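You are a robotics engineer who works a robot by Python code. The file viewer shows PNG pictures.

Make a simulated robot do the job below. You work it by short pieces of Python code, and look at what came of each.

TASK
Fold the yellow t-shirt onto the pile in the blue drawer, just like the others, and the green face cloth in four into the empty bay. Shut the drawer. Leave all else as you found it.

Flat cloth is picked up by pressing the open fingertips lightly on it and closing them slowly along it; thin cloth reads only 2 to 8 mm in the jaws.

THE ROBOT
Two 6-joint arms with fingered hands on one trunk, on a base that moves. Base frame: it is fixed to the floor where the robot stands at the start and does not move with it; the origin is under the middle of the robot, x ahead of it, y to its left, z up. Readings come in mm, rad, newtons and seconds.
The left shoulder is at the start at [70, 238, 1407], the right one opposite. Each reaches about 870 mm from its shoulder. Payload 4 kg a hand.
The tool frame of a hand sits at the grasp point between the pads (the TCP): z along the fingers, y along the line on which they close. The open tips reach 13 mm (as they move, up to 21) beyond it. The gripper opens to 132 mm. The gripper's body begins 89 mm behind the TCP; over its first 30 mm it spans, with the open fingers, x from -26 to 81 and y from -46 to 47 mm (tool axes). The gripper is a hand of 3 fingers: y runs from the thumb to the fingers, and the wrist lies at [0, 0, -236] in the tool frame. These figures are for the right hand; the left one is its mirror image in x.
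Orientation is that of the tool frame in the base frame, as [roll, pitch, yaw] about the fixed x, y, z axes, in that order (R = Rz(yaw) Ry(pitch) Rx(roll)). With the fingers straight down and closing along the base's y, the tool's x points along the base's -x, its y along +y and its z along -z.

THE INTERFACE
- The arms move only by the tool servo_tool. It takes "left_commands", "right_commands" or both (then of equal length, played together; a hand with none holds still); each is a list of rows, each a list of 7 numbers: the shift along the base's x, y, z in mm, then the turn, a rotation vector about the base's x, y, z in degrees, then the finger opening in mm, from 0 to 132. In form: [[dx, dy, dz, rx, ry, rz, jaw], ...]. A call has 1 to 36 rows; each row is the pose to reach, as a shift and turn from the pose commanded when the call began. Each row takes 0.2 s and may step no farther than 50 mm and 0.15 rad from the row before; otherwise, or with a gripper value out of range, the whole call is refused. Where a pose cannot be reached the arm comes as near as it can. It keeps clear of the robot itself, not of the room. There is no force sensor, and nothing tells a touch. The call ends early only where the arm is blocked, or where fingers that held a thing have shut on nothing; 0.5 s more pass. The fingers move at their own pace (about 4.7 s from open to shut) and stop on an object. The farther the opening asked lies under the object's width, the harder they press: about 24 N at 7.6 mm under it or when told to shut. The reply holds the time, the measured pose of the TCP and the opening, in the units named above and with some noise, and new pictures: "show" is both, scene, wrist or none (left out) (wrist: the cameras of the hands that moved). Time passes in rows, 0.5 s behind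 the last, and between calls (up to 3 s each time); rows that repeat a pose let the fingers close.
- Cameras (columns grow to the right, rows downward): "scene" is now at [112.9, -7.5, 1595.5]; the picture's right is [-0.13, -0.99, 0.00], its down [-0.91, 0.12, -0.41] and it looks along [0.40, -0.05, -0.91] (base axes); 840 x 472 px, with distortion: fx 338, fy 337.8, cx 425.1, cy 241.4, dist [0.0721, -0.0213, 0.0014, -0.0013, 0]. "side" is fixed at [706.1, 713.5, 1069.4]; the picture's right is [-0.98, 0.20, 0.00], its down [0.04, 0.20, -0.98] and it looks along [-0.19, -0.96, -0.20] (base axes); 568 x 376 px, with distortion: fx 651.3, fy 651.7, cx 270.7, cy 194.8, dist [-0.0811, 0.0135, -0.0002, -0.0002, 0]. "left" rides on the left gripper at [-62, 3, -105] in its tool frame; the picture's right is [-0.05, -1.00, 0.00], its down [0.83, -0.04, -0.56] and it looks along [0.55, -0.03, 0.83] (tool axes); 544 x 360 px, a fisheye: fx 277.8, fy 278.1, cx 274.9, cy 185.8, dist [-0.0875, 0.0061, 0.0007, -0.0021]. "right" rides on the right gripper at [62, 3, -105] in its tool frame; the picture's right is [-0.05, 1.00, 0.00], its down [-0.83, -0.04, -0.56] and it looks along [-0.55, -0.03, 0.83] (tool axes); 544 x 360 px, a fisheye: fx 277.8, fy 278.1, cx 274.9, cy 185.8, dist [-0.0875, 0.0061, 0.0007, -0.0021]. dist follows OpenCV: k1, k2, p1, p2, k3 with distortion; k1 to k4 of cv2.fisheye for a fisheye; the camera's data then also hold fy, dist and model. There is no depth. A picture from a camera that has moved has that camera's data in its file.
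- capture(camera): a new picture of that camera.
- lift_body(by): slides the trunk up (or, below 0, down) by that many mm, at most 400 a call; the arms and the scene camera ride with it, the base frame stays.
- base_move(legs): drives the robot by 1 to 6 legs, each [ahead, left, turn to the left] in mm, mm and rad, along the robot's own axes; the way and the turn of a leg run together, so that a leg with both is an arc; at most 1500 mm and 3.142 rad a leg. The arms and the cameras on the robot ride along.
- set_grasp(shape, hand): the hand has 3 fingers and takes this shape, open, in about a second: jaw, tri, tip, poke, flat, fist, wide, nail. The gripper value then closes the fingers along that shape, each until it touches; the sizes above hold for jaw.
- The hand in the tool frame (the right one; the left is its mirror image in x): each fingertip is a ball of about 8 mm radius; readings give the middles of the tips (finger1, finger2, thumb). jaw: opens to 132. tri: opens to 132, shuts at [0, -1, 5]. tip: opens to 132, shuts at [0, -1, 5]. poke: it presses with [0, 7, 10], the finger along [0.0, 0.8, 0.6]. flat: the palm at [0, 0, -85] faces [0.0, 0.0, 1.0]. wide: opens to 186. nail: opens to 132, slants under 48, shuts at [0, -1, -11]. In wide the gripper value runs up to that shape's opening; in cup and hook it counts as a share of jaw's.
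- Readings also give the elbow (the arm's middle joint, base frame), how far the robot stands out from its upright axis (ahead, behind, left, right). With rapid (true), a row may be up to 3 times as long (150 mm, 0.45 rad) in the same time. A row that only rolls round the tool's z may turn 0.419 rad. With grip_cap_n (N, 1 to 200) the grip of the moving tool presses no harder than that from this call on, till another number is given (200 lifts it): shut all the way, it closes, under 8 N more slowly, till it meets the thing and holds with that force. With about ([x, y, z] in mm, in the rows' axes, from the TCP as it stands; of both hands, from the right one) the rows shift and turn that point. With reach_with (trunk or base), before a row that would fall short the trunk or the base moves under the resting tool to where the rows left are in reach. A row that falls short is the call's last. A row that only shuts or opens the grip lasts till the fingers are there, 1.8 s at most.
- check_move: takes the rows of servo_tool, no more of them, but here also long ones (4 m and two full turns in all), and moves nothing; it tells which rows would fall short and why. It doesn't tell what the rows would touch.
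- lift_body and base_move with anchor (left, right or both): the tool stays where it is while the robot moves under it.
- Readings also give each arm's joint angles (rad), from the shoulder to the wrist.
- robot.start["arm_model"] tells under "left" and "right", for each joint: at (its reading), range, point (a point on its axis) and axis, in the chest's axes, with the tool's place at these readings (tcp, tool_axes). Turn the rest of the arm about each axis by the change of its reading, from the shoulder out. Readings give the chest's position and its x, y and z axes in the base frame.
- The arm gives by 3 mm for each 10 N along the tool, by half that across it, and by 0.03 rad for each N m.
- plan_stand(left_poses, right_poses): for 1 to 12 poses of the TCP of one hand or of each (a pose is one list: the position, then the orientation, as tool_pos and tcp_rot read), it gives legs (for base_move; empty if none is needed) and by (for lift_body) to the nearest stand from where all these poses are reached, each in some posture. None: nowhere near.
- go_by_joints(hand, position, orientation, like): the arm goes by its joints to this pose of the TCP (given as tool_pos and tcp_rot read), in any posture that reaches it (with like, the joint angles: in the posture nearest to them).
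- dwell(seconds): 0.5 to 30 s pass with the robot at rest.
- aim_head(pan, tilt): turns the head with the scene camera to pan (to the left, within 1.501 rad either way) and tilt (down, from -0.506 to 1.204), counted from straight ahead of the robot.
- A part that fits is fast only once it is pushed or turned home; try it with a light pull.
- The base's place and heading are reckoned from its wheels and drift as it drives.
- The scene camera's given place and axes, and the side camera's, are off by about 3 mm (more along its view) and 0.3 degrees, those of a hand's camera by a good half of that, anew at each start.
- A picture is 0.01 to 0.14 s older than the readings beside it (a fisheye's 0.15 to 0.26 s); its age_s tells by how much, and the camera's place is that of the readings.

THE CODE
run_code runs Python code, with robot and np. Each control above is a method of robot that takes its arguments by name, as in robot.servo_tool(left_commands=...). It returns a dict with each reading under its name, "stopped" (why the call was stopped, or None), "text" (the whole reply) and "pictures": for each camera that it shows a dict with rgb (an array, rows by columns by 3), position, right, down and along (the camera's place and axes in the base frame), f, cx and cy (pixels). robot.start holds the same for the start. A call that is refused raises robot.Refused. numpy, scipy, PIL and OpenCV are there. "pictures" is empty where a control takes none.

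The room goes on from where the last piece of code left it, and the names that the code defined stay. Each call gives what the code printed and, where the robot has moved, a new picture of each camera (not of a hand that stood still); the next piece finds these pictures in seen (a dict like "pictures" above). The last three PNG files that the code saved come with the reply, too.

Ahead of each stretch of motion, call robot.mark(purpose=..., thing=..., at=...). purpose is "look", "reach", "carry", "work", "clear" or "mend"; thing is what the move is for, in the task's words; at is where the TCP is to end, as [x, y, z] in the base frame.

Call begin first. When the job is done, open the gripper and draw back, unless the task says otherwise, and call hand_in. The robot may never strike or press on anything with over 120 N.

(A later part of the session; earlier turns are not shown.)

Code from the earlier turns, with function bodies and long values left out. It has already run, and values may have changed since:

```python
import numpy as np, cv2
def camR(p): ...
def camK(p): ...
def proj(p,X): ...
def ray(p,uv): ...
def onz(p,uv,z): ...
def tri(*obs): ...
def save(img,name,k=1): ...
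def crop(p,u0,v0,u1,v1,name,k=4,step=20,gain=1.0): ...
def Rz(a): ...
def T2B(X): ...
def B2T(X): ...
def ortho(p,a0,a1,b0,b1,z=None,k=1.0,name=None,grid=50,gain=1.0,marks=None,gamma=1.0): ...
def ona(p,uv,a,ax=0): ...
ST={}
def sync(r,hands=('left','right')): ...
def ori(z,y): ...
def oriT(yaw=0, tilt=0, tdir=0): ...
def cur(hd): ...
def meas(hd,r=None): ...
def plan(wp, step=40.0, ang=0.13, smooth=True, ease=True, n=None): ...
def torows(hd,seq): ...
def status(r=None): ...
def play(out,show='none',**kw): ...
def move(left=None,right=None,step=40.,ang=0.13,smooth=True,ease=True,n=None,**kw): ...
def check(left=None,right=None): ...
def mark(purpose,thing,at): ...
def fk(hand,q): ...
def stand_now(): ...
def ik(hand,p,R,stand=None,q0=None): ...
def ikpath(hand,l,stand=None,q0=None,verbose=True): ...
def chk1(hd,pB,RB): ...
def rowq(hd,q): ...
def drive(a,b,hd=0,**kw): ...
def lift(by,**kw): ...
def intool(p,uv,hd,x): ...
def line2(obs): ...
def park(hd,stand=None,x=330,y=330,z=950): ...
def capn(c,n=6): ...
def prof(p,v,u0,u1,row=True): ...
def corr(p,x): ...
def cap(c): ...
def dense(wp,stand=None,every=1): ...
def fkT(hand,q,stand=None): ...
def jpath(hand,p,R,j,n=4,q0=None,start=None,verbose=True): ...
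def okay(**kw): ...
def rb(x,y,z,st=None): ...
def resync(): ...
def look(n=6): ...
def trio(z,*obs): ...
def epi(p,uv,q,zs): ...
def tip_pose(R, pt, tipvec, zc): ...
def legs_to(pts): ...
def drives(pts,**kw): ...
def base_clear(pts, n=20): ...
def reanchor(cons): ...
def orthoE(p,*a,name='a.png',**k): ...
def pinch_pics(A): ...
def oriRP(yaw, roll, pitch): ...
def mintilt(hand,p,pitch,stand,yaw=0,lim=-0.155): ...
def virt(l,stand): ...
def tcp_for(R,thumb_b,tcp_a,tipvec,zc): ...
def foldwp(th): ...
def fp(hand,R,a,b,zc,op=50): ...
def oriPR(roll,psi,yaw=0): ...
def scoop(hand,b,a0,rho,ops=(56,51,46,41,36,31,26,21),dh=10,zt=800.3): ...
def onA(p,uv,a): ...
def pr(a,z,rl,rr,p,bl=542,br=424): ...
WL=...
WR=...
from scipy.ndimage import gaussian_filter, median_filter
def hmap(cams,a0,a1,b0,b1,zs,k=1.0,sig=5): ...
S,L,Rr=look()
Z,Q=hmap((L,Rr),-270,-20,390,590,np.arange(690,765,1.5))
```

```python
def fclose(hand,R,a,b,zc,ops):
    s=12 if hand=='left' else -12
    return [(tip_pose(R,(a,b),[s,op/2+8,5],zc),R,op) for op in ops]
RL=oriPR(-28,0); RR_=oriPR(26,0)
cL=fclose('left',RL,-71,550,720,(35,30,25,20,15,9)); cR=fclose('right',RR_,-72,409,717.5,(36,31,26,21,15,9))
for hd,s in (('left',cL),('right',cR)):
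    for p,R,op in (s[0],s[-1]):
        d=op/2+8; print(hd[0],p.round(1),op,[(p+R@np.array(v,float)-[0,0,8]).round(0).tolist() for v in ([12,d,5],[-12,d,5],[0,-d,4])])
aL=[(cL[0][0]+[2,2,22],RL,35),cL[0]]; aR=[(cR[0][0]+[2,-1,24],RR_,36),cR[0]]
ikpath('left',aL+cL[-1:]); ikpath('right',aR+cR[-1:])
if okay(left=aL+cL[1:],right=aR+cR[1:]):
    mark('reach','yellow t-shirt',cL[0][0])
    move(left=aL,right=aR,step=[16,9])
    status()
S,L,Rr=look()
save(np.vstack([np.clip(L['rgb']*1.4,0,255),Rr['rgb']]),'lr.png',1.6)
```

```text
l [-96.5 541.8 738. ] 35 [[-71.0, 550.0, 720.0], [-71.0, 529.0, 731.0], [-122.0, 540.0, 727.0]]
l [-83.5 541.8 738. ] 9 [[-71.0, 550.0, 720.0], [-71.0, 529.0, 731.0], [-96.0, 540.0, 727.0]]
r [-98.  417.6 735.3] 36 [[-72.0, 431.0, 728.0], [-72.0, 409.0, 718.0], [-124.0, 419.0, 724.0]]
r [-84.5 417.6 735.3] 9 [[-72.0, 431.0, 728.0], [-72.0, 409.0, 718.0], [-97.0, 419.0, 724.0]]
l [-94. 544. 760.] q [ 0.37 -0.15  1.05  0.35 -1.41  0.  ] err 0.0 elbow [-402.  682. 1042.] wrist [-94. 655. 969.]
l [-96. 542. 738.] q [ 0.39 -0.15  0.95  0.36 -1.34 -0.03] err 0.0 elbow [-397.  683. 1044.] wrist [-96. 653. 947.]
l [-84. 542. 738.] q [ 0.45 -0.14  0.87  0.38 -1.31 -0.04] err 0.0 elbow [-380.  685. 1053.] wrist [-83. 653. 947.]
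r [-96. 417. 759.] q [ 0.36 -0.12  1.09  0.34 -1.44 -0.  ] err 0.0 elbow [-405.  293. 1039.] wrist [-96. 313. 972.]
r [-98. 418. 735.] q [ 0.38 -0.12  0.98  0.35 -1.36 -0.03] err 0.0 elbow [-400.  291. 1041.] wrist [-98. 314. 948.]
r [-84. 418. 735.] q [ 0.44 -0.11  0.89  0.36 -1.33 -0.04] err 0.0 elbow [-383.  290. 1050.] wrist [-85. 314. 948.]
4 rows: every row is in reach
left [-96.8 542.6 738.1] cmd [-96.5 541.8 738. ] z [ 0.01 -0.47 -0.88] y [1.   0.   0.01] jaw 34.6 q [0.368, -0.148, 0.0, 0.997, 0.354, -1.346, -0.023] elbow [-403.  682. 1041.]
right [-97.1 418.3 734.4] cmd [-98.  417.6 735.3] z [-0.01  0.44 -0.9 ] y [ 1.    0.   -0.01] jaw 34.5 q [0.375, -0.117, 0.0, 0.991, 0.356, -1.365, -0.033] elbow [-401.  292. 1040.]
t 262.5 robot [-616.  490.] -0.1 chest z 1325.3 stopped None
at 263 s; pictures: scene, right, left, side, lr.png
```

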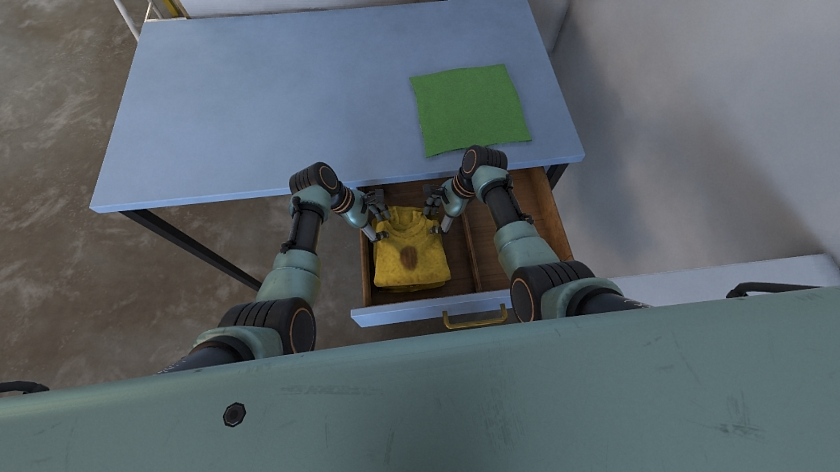

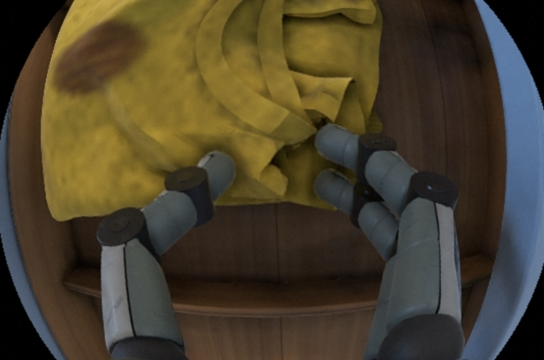

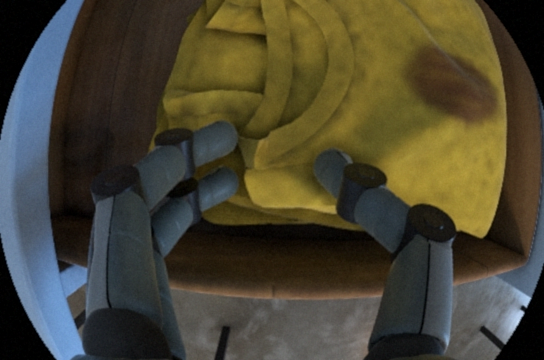

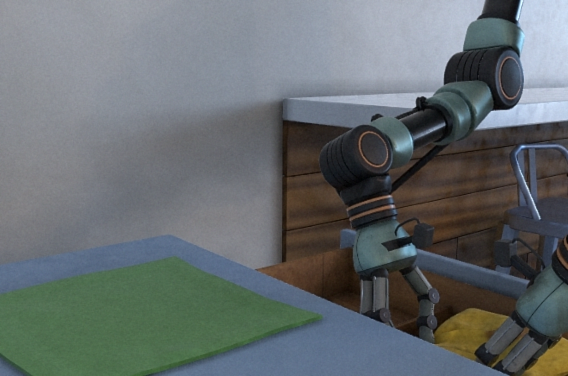

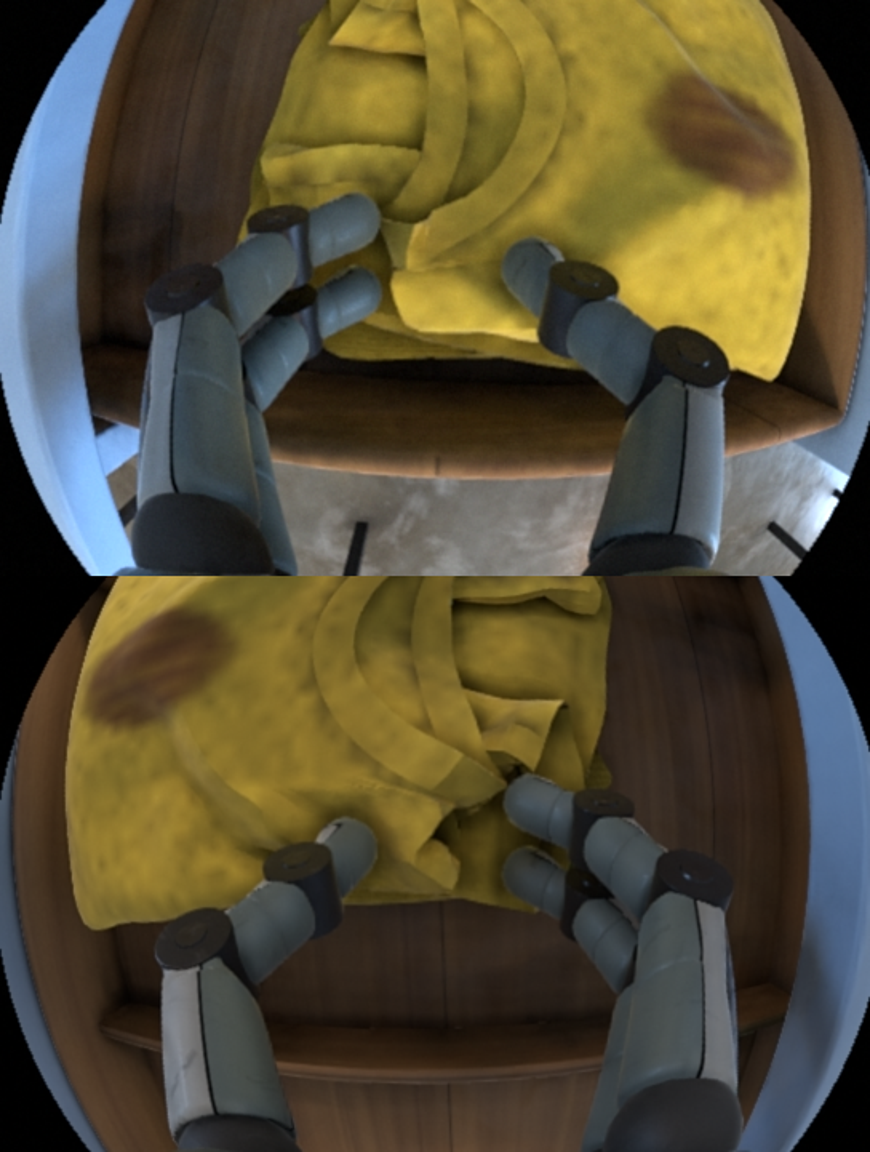

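```python
out={'left':cL[1:]+[(cL[-1][0]+[2,0,0],RL,0)]*3,'right':cR[1:]+[(cR[-1][0]+[2,0,0],RR_,0)]*3}
play(out)
status(); print(ST['r']['left_fingertips'],ST['r']['right_fingertips'])
S,L,Rr=look()
save(np.vstack([np.clip(L['rgb']*1.4,0,255),Rr['rgb']]),'lr.png',1.6)
ortho(S,-400,50,240,680,z=728,k=2,name='o2.png',gain=1.2,grid=25)
```

```text
left [-82.6 542.5 738.3] cmd [-81.5 541.8 738. ] z [ 0.01 -0.47 -0.88] y [1.   0.   0.01] jaw 0.0 q [0.429, -0.143, 0.0, 0.908, 0.367, -1.316, -0.03] elbow [-386.  684. 1050.]
right [-81.6 418.  734.3] cmd [-82.5 417.6 735.3] z [-0.    0.44 -0.9 ] y [ 1.  0. -0.] jaw 5.7 q [0.442, -0.11, 0.0, 0.892, 0.367, -1.332, -0.042] elbow [-382.  290. 1051.]
t 264.6 robot [-616.  490.] -0.1 chest z 1325.3 stopped None
[[-12.0, 4.0, 7.4], [12.0, 3.7, 5.7], [-0.2, -5.4, 5.7]] [[12.5, 5.3, 2.6], [-11.2, 5.8, 2.6], [0.0, -2.3, -1.5]]
at 265 s; pictures: scene, right, left, side, lr.png, o2.png
```

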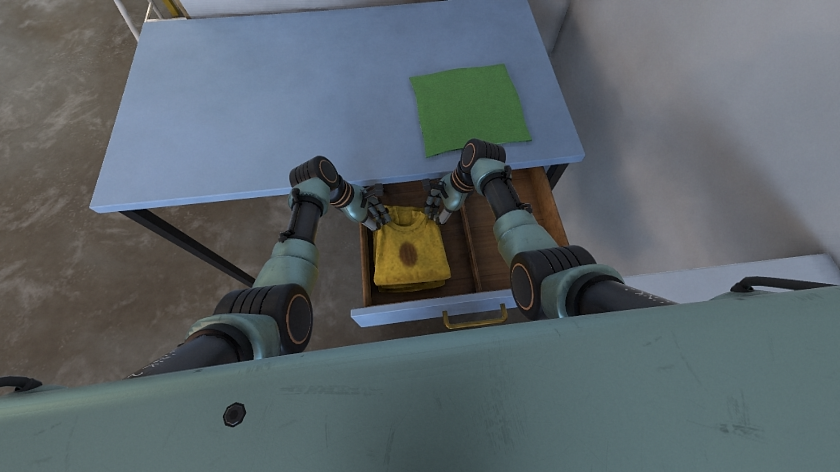

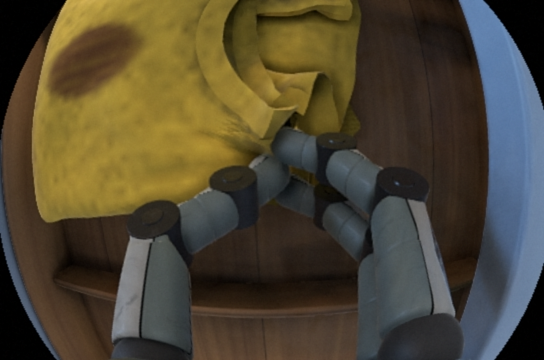

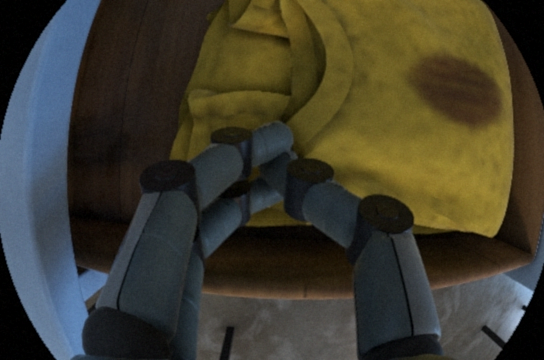

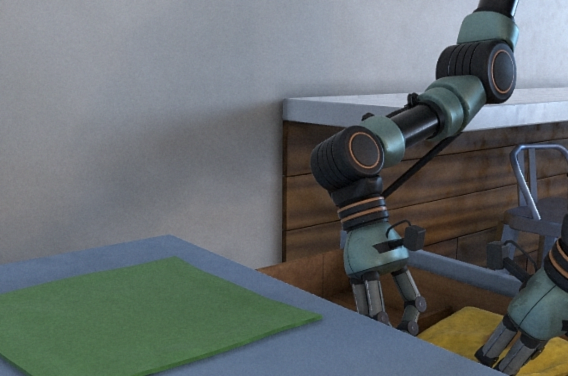

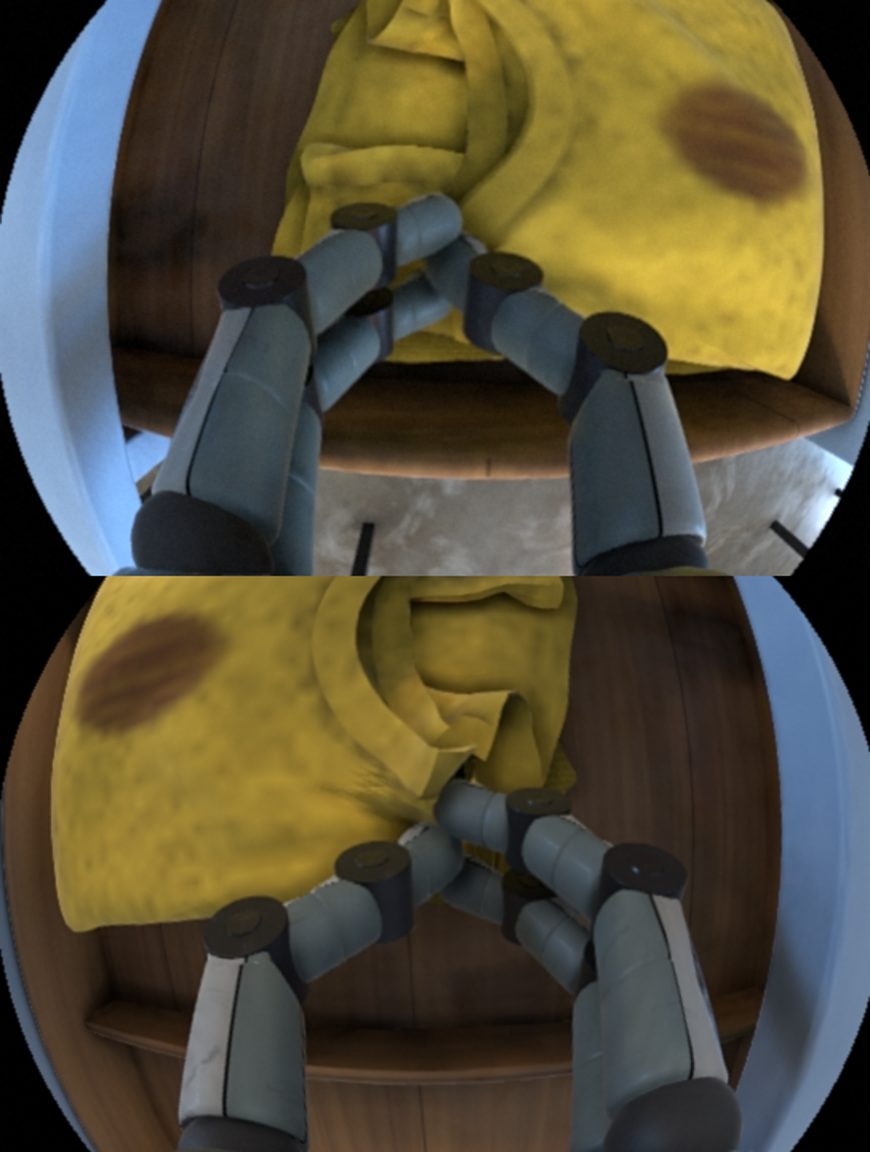

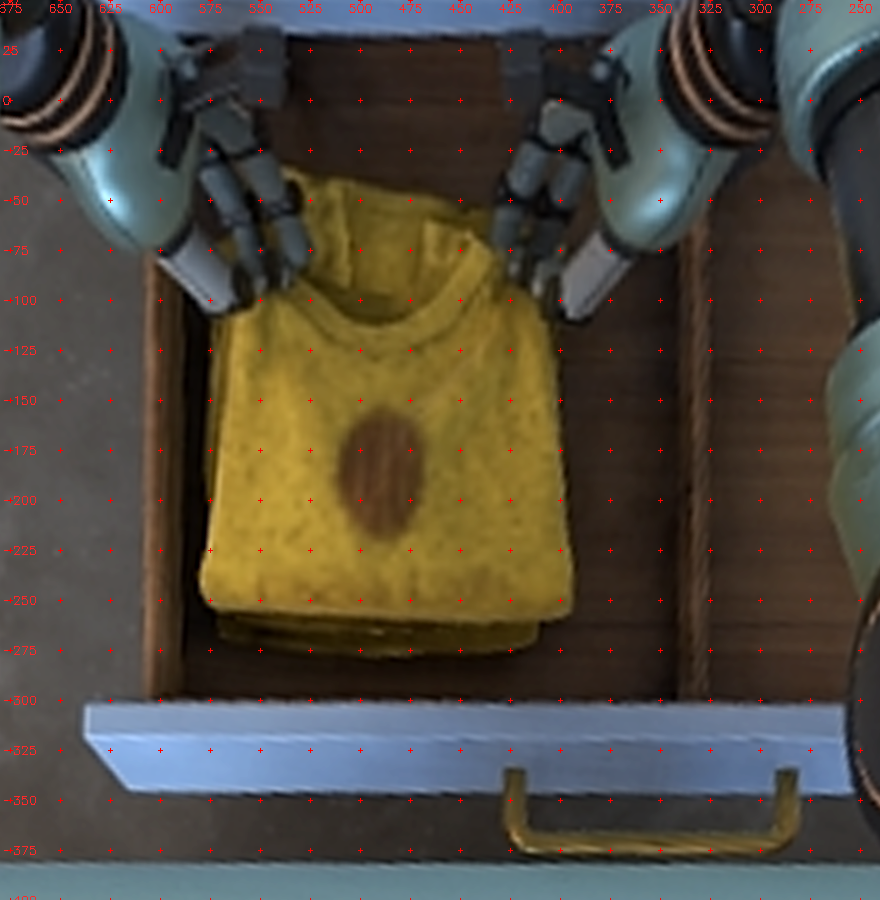

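```python
WL=[((-82,542,754),oriPR(-29,5),0)]; WR=[((-83,418,752),oriPR(27,5),0)]
mark('work','yellow t-shirt',(-50,542,740))
move(left=WL,right=WR,step=9)
status(); print(ST['r']['left_fingertips'],ST['r']['right_fingertips'])
S,L,Rr=look()
save(np.vstack([np.clip(L['rgb']*1.4,0,255),Rr['rgb']]),'lr.png',1.6)
save(np.hstack([ortho(c,-170,-20,380,600,z=730,k=3.2,gain=1.4,grid=25) for c in (L,Rr)]),'o1.png')
```

```text
left [-83.1 543.1 754. ] cmd [-82. 542. 754.] z [ 0.08 -0.48 -0.87] y [1.   0.   0.09] jaw 0.0 q [0.34, -0.147, 0.0, 1.08, 0.37, -1.328, -0.049] elbow [-411.  683. 1037.]
right [-81.4 418.7 751.2] cmd [-83. 418. 752.] z [ 0.08  0.45 -0.89] y [1.   0.   0.09] jaw 2.5 q [0.344, -0.117, 0.0, 1.086, 0.368, -1.34, -0.058] elbow [-410.  292. 1036.]
t 266.0 robot [-616.  490.] -0.1 chest z 1325.3 stopped None
[[-12.2, 1.2, 5.0], [12.6, -0.1, 4.6], [0.2, 0.1, 2.9]] [[11.7, 5.9, 4.2], [-12.1, 5.9, 3.8], [-0.4, -1.6, -0.1]]
at 267 s; pictures: scene, right, left, side, lr.png, o1.png
```

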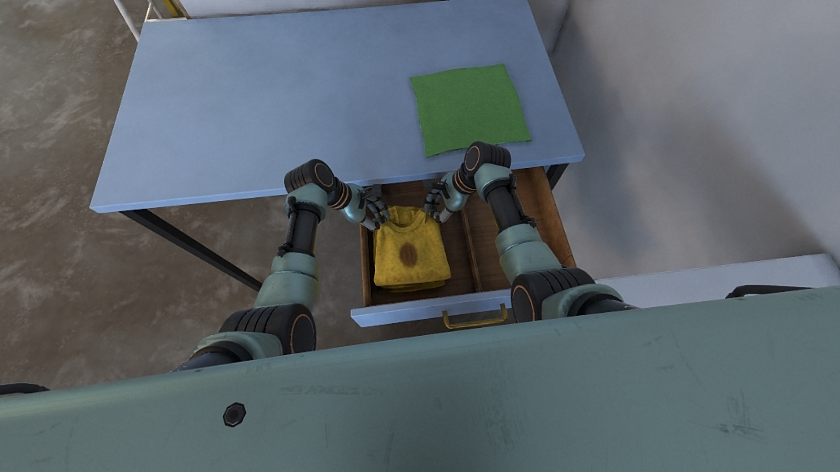

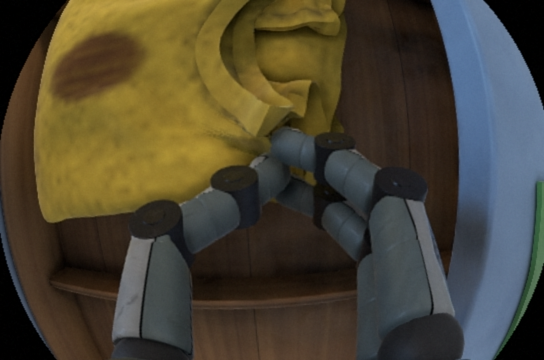

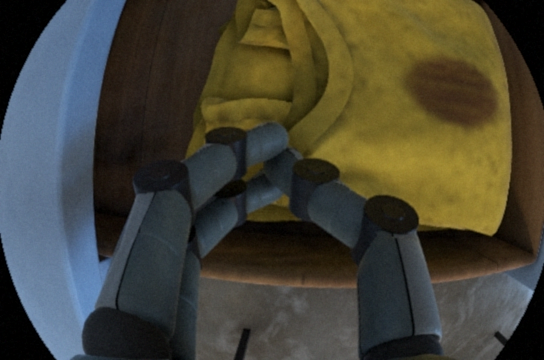

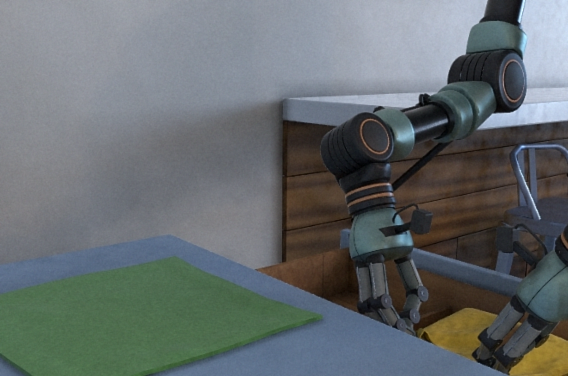

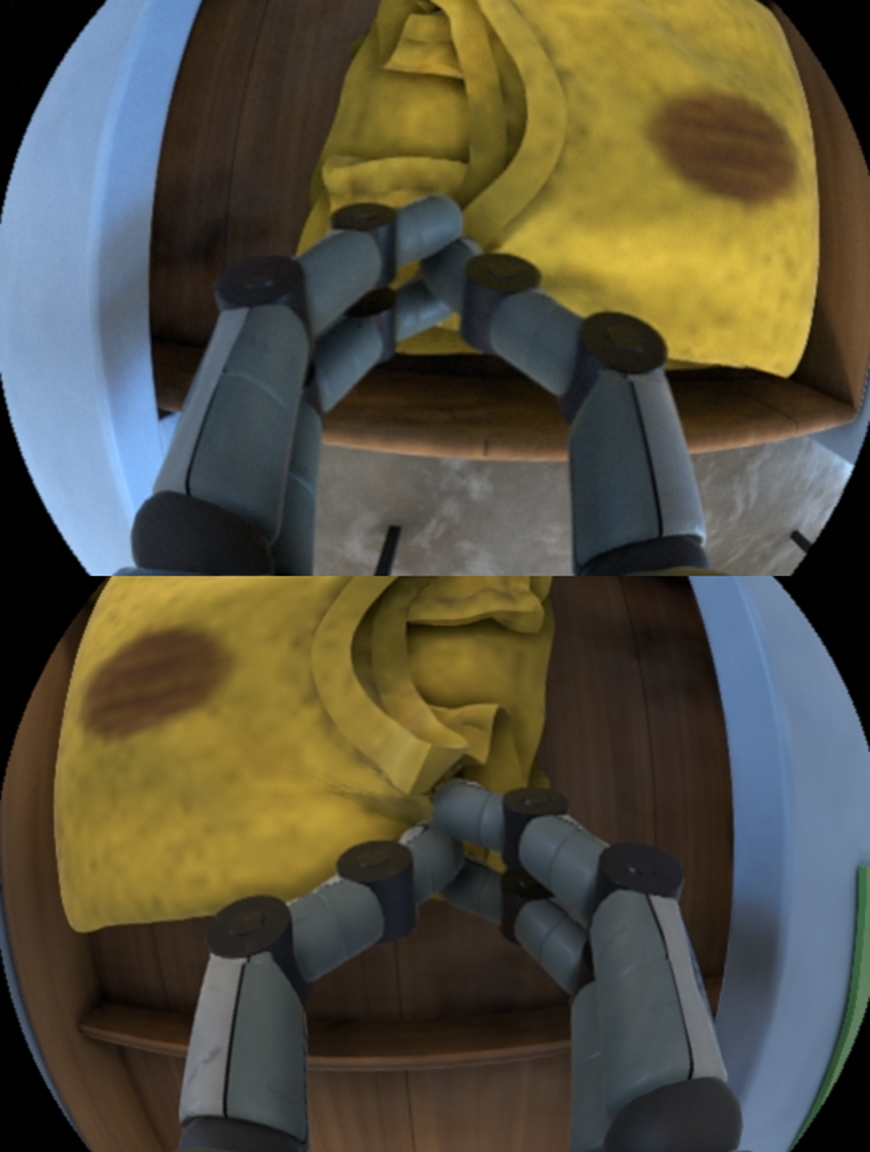

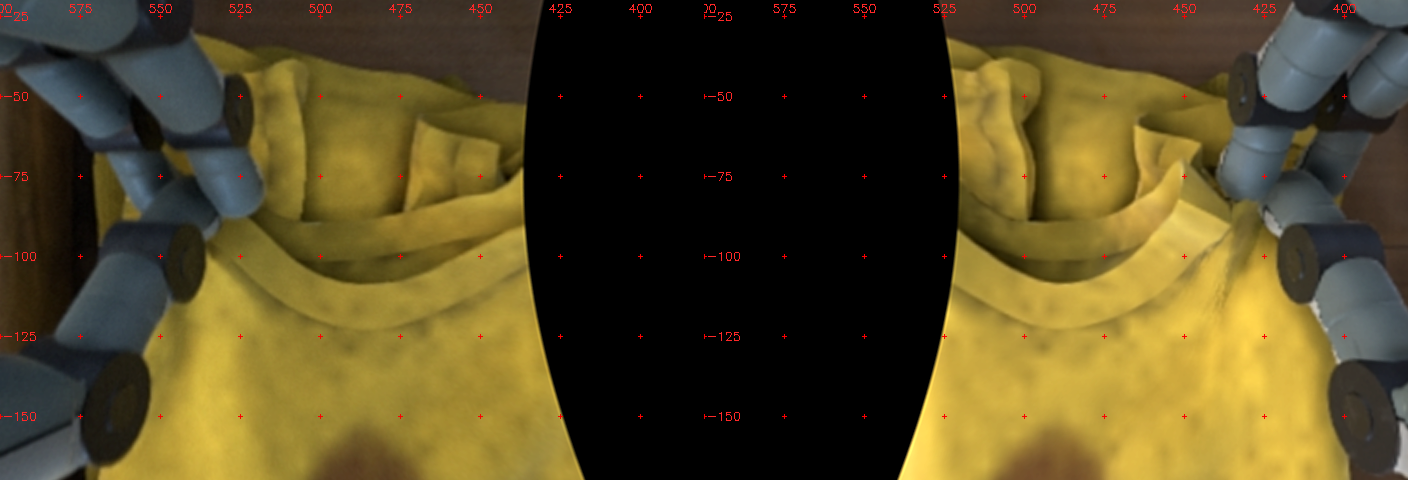

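```python
mark('mend','yellow t-shirt',(-88,540,735))
move(left=[((-88,542,760),oriPR(-29,0),36)],n=2)
status()
S,L,Rr=look()
save(np.vstack([np.clip(L['rgb']*1.4,0,255),Rr['rgb']]),'lr.png',1.6)
save(np.hstack([ortho(c,-170,-20,470,600,z=730,k=4.5,gain=1.4,grid=25) for c in (L,S)]),'o1.png')
```

```text
left [-88.7 542.3 760.7] cmd [-88. 542. 760.] z [ 0.   -0.48 -0.88] y [ 1.  0. -0.] jaw 36.6 q [0.382, -0.145, 0.0, 1.045, 0.374, -1.408, 0.0] elbow [-399.  684. 1043.]
right [-81.6 418.7 751.3] cmd [-83. 418. 752.] z [ 0.08  0.45 -0.89] y [1.   0.   0.09] jaw 2.5 q [0.342, -0.117, 0.0, 1.087, 0.368, -1.342, -0.058] elbow [-411.  292. 1036.]
t 267.5 robot [-616.  490.] -0.1 chest z 1325.3 stopped None
at 268 s; pictures: scene, left, side, lr.png, o1.png
```

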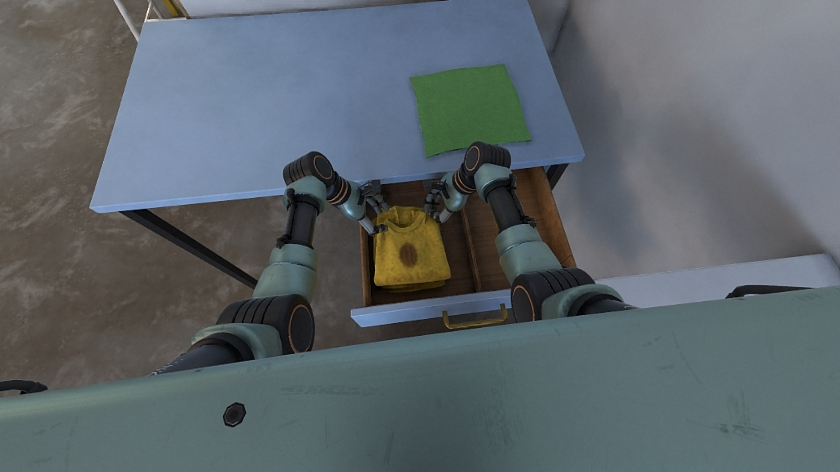

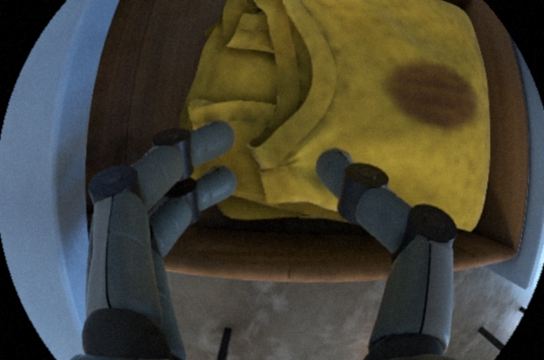

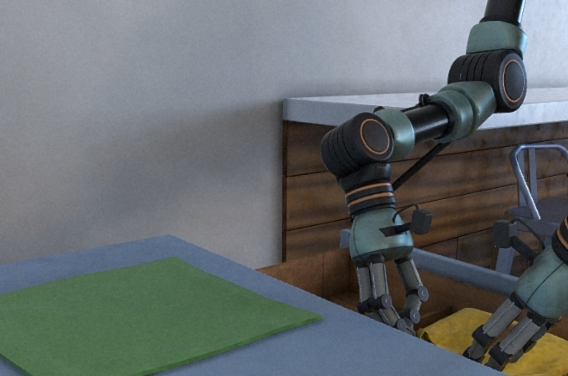

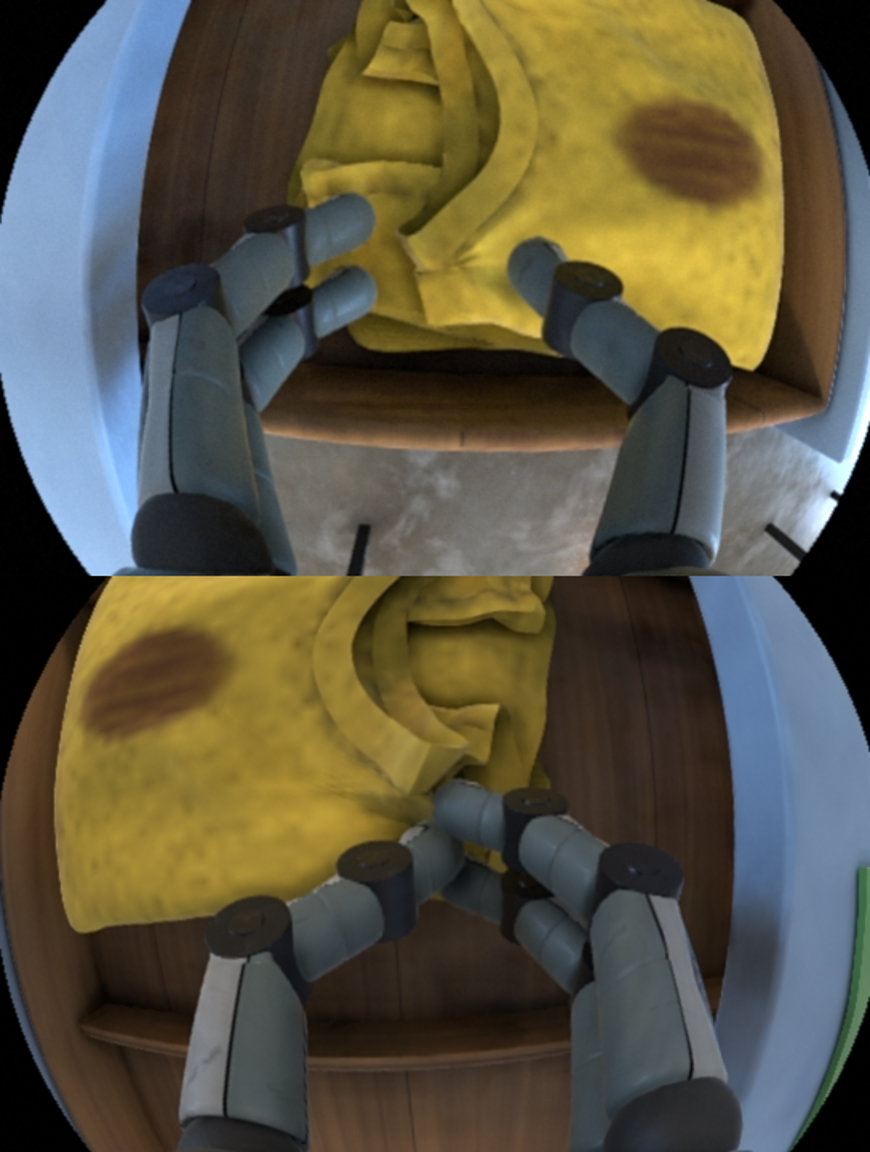

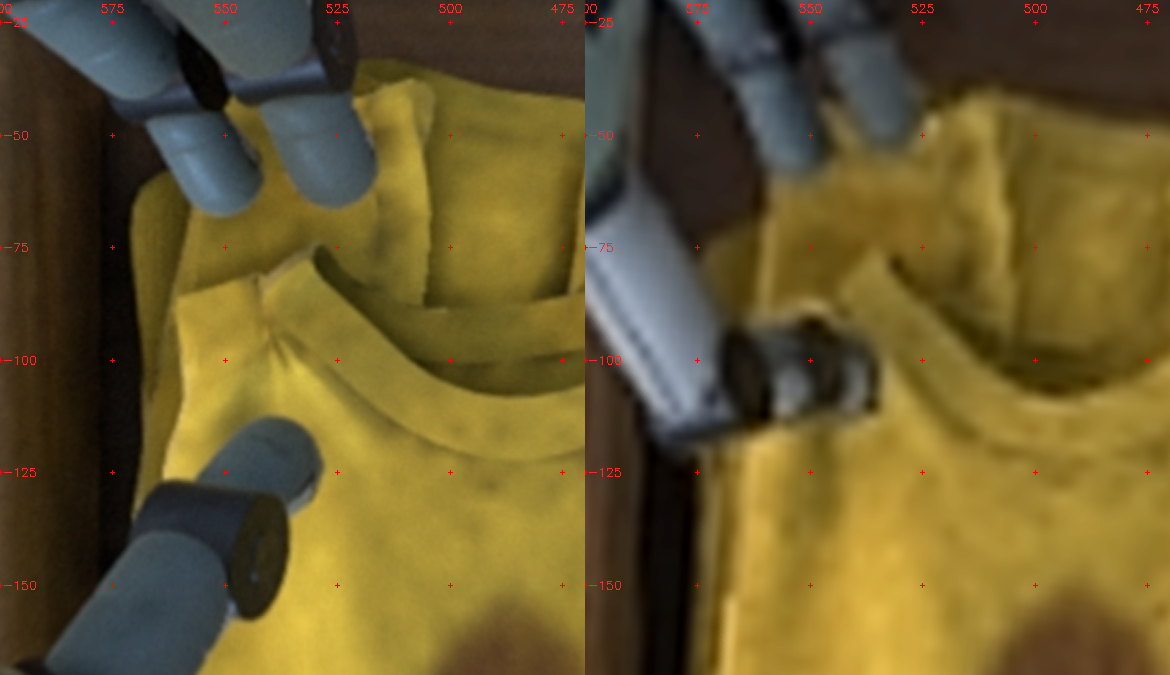

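```python
RL=oriPR(-29,-1.5)
cL=[(tip_pose(RL,(a,549),[12,op/2+8,5],712.5),RL,op) for a,op in zip((-71,-72,-73,-74,-75,-76),(34,29,24,19,14,9))]
for p,R,op in (cL[0],cL[-1]):
    d=op/2+8; print(p.round(1),op,[(p+R@np.array(v,float)-[0,0,8]).round(0).tolist() for v in ([12,d,5],[-12,d,5],[0,-d,4])])
aL=[(cL[0][0]+[1,1,14],RL,34),cL[0]]
if okay(left=aL+cL[1:]):
    move(left=aL,step=[12,8]); status()
    play({'left':cL[1:]+[(cL[-1][0]+[1,0,0],RL,0)]*4})
    status(); print(ST['r']['left_fingertips'],ST['r']['right_fingertips'])
S,L,Rr=look()
save(np.vstack([np.clip(L['rgb']*1.4,0,255),Rr['rgb']]),'lr.png',1.6)
```

```text
[-95.7 540.9 731.3] 34 [[-71.0, 549.0, 712.0], [-71.0, 528.0, 724.0], [-121.0, 539.0, 720.0]]
[-88.2 540.9 731. ] 9 [[-76.0, 549.0, 712.0], [-76.0, 528.0, 724.0], [-101.0, 539.0, 720.0]]
1 rows: every row is in reach
left [-96.4 541.8 731.7] cmd [-95.7 540.9 731.3] z [-0.02 -0.48 -0.88] y [ 1.    0.   -0.02] jaw 34.6 q [0.405, -0.138, 0.0, 0.916, 0.387, -1.328, -0.031] elbow [-393.  685. 1046.]
right [-81.6 418.8 751.3] cmd [-83. 418. 752.] z [ 0.08  0.45 -0.89] y [1.   0.   0.09] jaw 2.5 q [0.342, -0.117, 0.0, 1.087, 0.368, -1.342, -0.058] elbow [-411.  292. 1036.]
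t 270.9 robot [-616.  490.] -0.1 chest z 1325.3 stopped None
left [-88.  541.7 731.4] cmd [-87.2 540.9 731. ] z [-0.02 -0.48 -0.88] y [ 1.    0.   -0.02] jaw 6.5 q [0.443, -0.134, 0.0, 0.857, 0.394, -1.307, -0.038] elbow [-382.  687. 1052.]
right [-81.6 418.7 751.3] cmd [-83. 418. 752.] z [ 0.08  0.45 -0.89] y [1.   0.   0.09] jaw 2.5 q [0.342, -0.117, 0.0, 1.087, 0.368, -1.342, -0.058] elbow [-411.  292. 1036.]
t 273.1 robot [-616.  490.] -0.1 chest z 1325.3 stopped None
[[-11.9, 2.6, 1.7], [11.9, 9.4, 3.8], [0.0, -3.6, -1.4]] [[11.7, 5.9, 4.2], [-12.1, 5.9, 3.8], [-0.4, -1.6, -0.1]]
at 274 s; pictures: scene, left, side, lr.png
```

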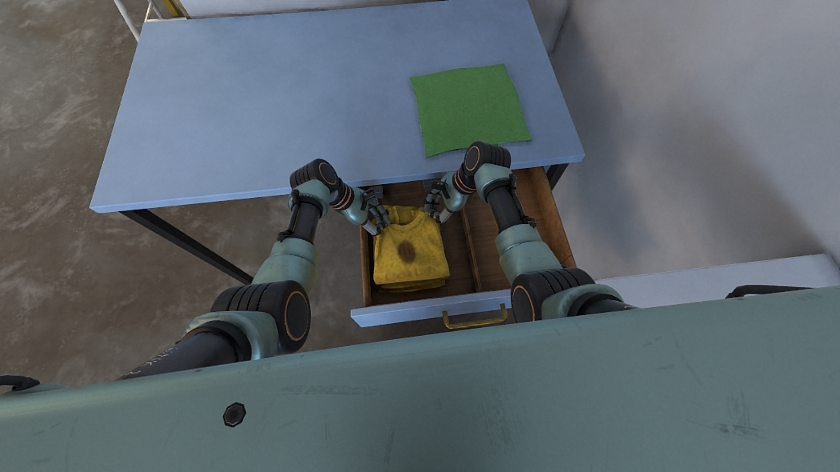

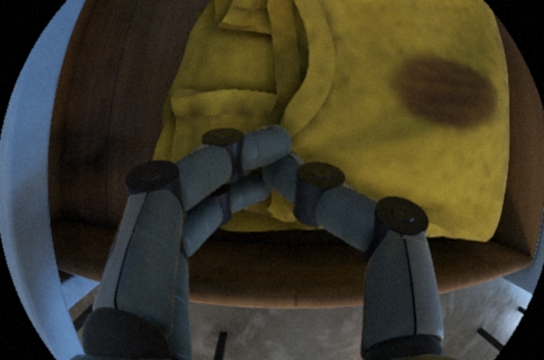

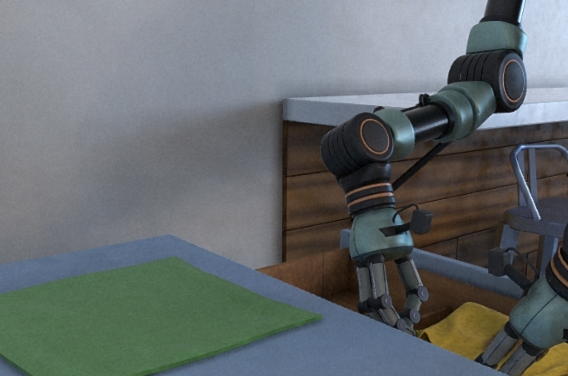

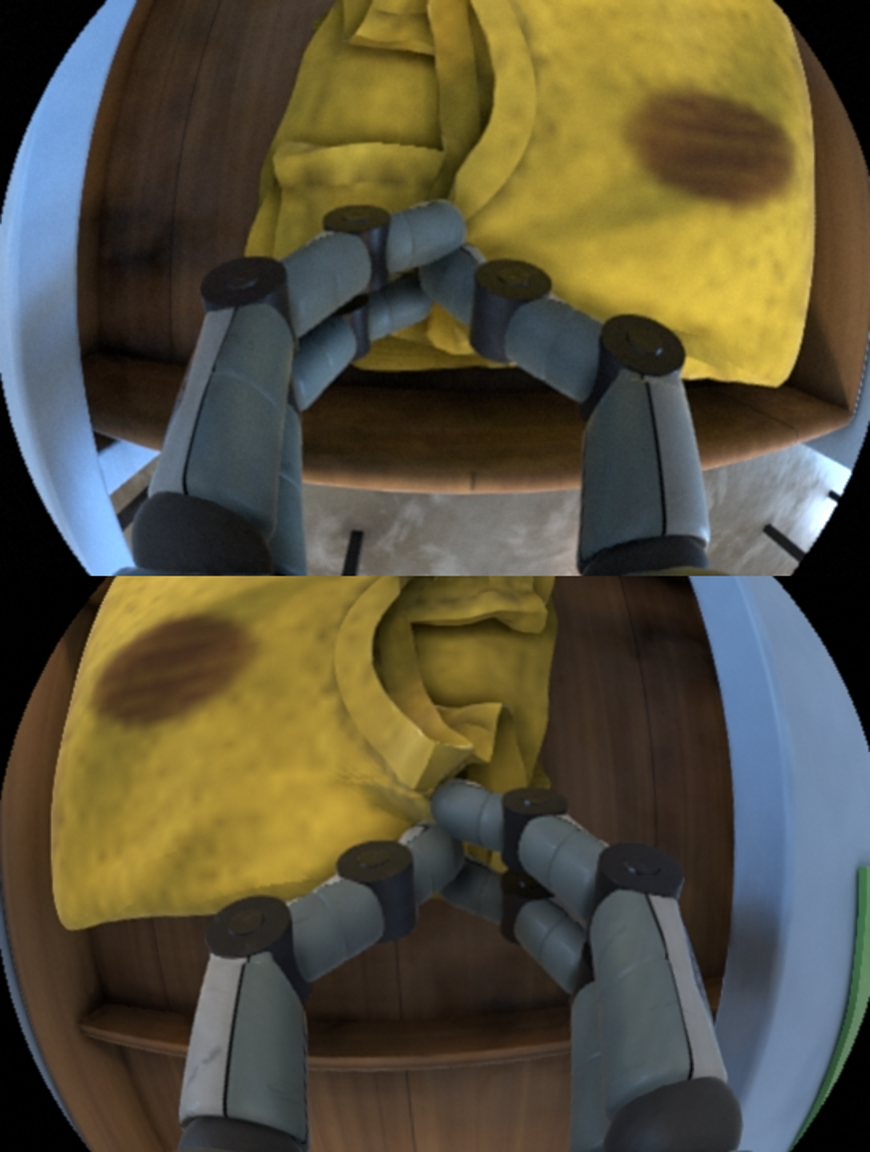

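```python
WL=[((-87,542,755),oriPR(-29,5),0),((-66,543,757),oriPR(-29,12),0)]; WR=[((-82,418,756),oriPR(27,6),0),((-63,419,758),oriPR(27,12),0)]
if okay(left=WL,right=WR):
    mark('work','yellow t-shirt',(-55,542,740))
    move(left=WL,right=WR,step=9)
status(); print(ST['r']['left_fingertips'],ST['r']['right_fingertips'])
S,L,Rr=look()
save(np.vstack([np.clip(L['rgb']*1.4,0,255),Rr['rgb']]),'lr.png',1.6)
save(np.hstack([ortho(c,-280,-10,380,600,z=728,k=2.2,gain=1.4,grid=25) for c in (L,Rr,S)]),'o1.png')
```

```text
2 rows: every row is in reach
left [-67.1 543.9 757.5] cmd [-66. 543. 757.] z [ 0.19 -0.48 -0.85] y [0.98 0.   0.21] jaw 6.1 q [0.304, -0.148, 0.0, 1.129, 0.38, -1.232, -0.113] elbow [-422.  682. 1032.]
right [-61.6 420.  757.2] cmd [-63. 419. 758.] z [ 0.19  0.45 -0.87] y [0.98 0.   0.21] jaw 2.5 q [0.323, -0.12, 0.0, 1.121, 0.372, -1.248, -0.113] elbow [-417.  294. 1033.]
t 278.5 robot [-616.  490.] -0.1 chest z 1325.3 stopped None
[[-11.9, 2.6, 1.7], [11.9, 9.4, 3.8], [0.0, -3.6, -1.4]] [[11.7, 5.9, 4.2], [-12.1, 5.9, 3.8], [-0.4, -1.6, -0.1]]
at 279 s; pictures: scene, right, left, side, lr.png, o1.png
```

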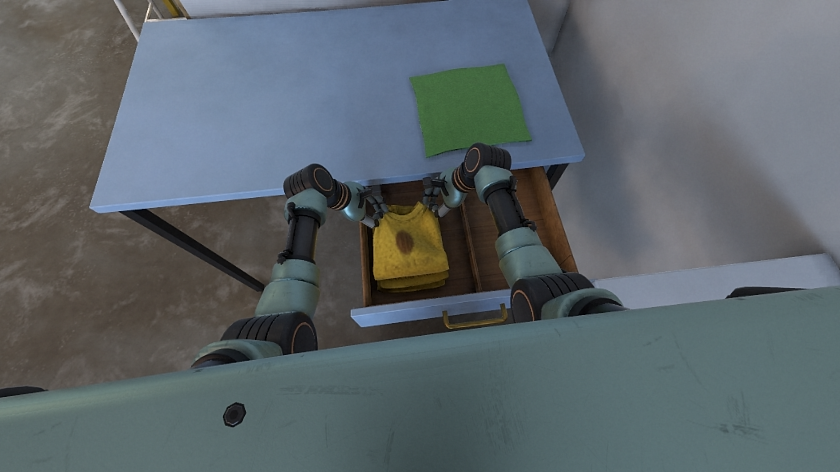

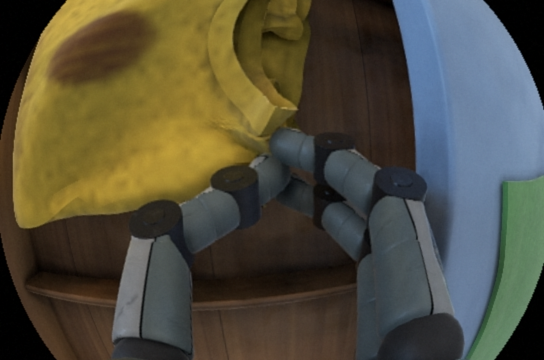

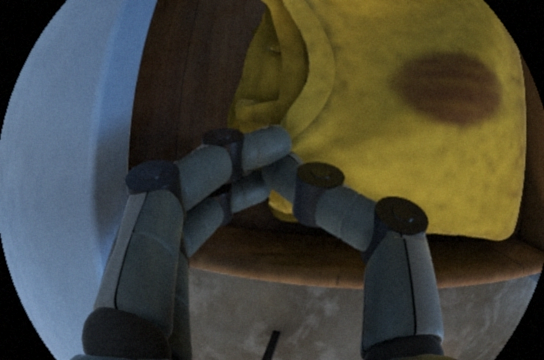

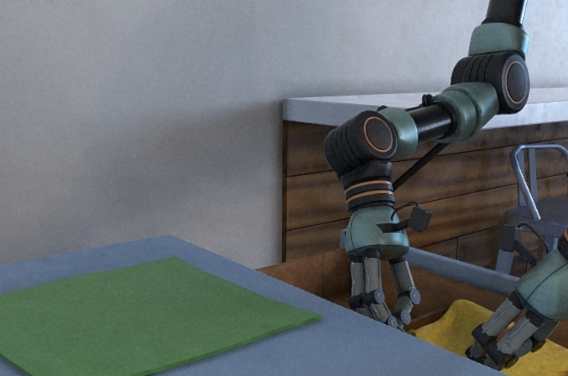

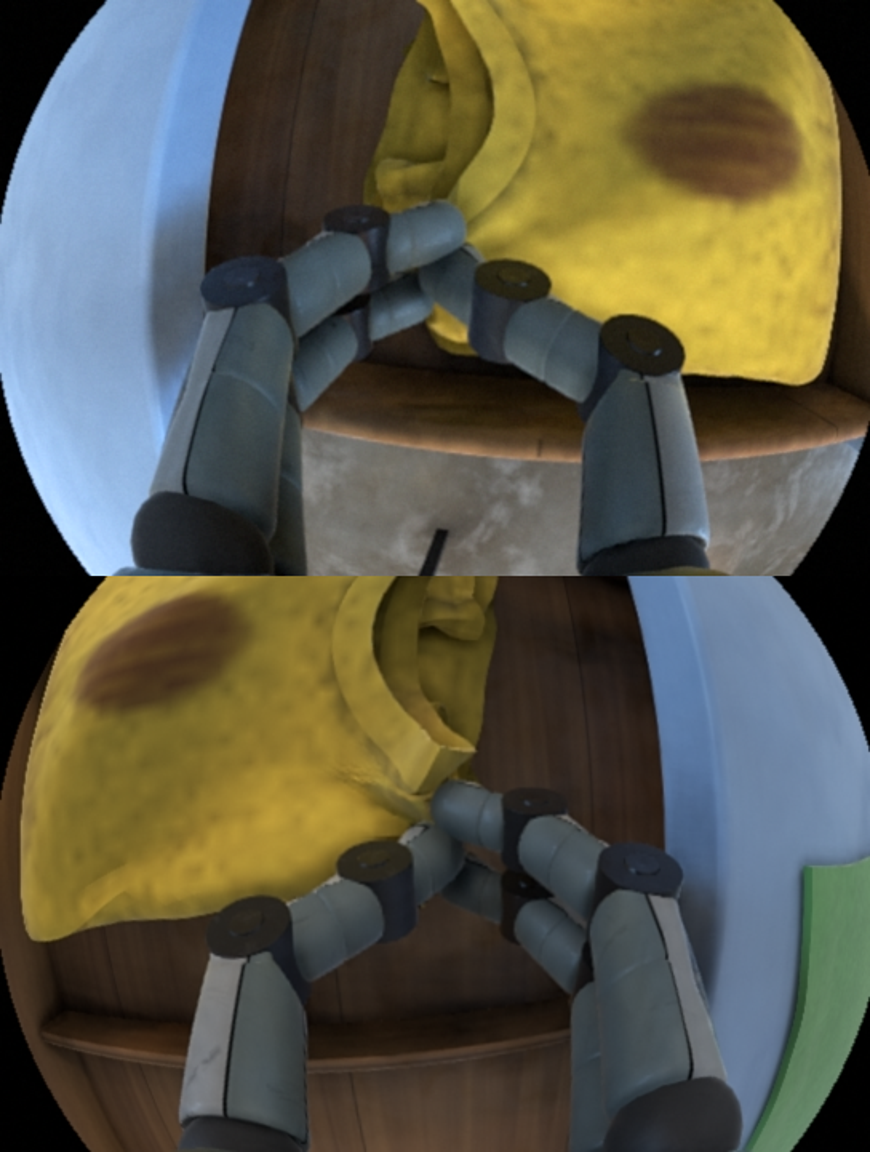

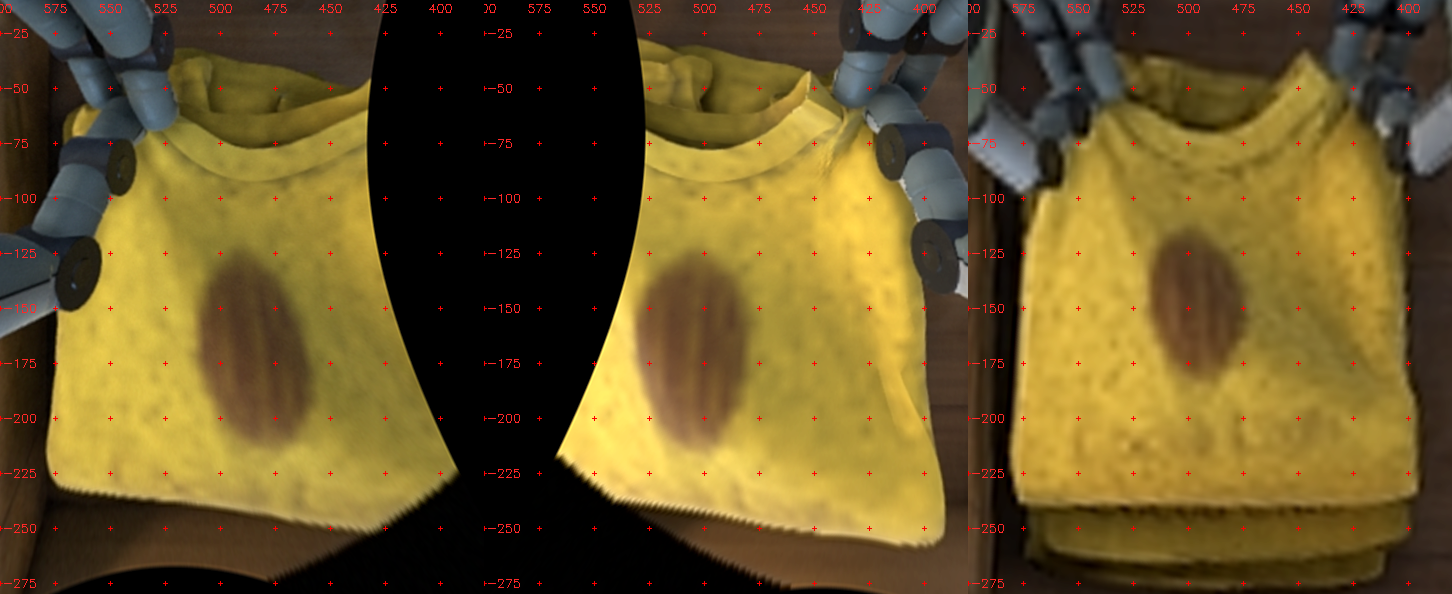

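```python
WL=[((-55,544,750),oriPR(-29,18),0),((-50,544,735),oriPR(-29,20),0)]; WR=[((-56,420,752),oriPR(27,18),0),((-52,421,737),oriPR(27,20),0)]
UL=[((-50,544,742),oriPR(-29,21),24),((-70,544,790),oriPR(-32,18),30)]; UR=[((-52,421,744),oriPR(27,21),24),((-72,423,790),oriPR(30,18),30)]
ikpath('left',WL+UL); ikpath('right',WR+UR)
if okay(left=WL+UL,right=WR+UR):
    move(left=WL,right=WR,step=8)
    mark('clear','yellow t-shirt',UL[-1][0])
    move(left=[(None,None,24)],right=[(None,None,24)],n=1)
    move(left=UL,right=UR,step=[8,20])
status()
S,L,Rr=look()
save(np.vstack([np.clip(L['rgb']*1.4,0,255),Rr['rgb']]),'lr.png',1.6)
save(np.hstack([ortho(c,-280,0,380,600,z=728,k=2.2,gain=1.4,grid=25) for c in (L,Rr,S)]),'o1.png')
```

```text
l [-55 544 750] q [ 0.3  -0.14  1.09  0.41 -1.11 -0.19] err 0.0 elbow [-423.  684. 1032.] wrist [-119.  659.  947.]
l [-50 544 735] q [ 0.31 -0.14  1.01  0.43 -1.02 -0.24] err 0.0 elbow [-419.  686. 1033.] wrist [-121.  659.  929.]
l [-50 544 742] q [ 0.29 -0.14  1.06  0.43 -1.03 -0.24] err 0.0 elbow [-425.  685. 1031.] wrist [-124.  659.  935.]
l [-70 544 790] q [ 0.22 -0.14  1.3   0.44 -1.25 -0.16] err 0.0 elbow [-446.  685. 1023.] wrist [-132.  669.  981.]
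r [-56 420 752] q [ 0.28 -0.12  1.13  0.39 -1.14 -0.18] err 0.0 elbow [-428.  294. 1029.] wrist [-121.  313.  952.]
r [-52 421 737] q [ 0.29 -0.12  1.07  0.41 -1.05 -0.22] err 0.0 elbow [-426.  293. 1030.] wrist [-124.  314.  935.]
r [-52 421 744] q [ 0.27 -0.12  1.11  0.4  -1.06 -0.22] err 0.0 elbow [-432.  294. 1027.] wrist [-127.  314.  941.]
r [-72 423 790] q [ 0.21 -0.12  1.34  0.42 -1.27 -0.15] err 0.0 elbow [-450.  293. 1021.] wrist [-135.  305.  985.]
4 rows: every row is in reach
left [-70.9 545.3 790.4] cmd [-70. 544. 790.] z [ 0.27 -0.52 -0.81] y [0.95 0.01 0.31] jaw 29.8 q [0.208, -0.143, 0.0, 1.333, 0.431, -1.258, -0.15] elbow [-451.  684. 1021.]
right [-70.9 423.9 789.1] cmd [-72. 423. 790.] z [ 0.27  0.5  -0.82] y [ 0.95 -0.    0.31] jaw 29.8 q [0.206, -0.122, 0.0, 1.346, 0.422, -1.269, -0.147] elbow [-452.  294. 1020.]
t 286.3 robot [-616.  490.] -0.1 chest z 1325.2 stopped None
at 286 s; pictures: scene, right, left, side, lr.png, o1.png
```

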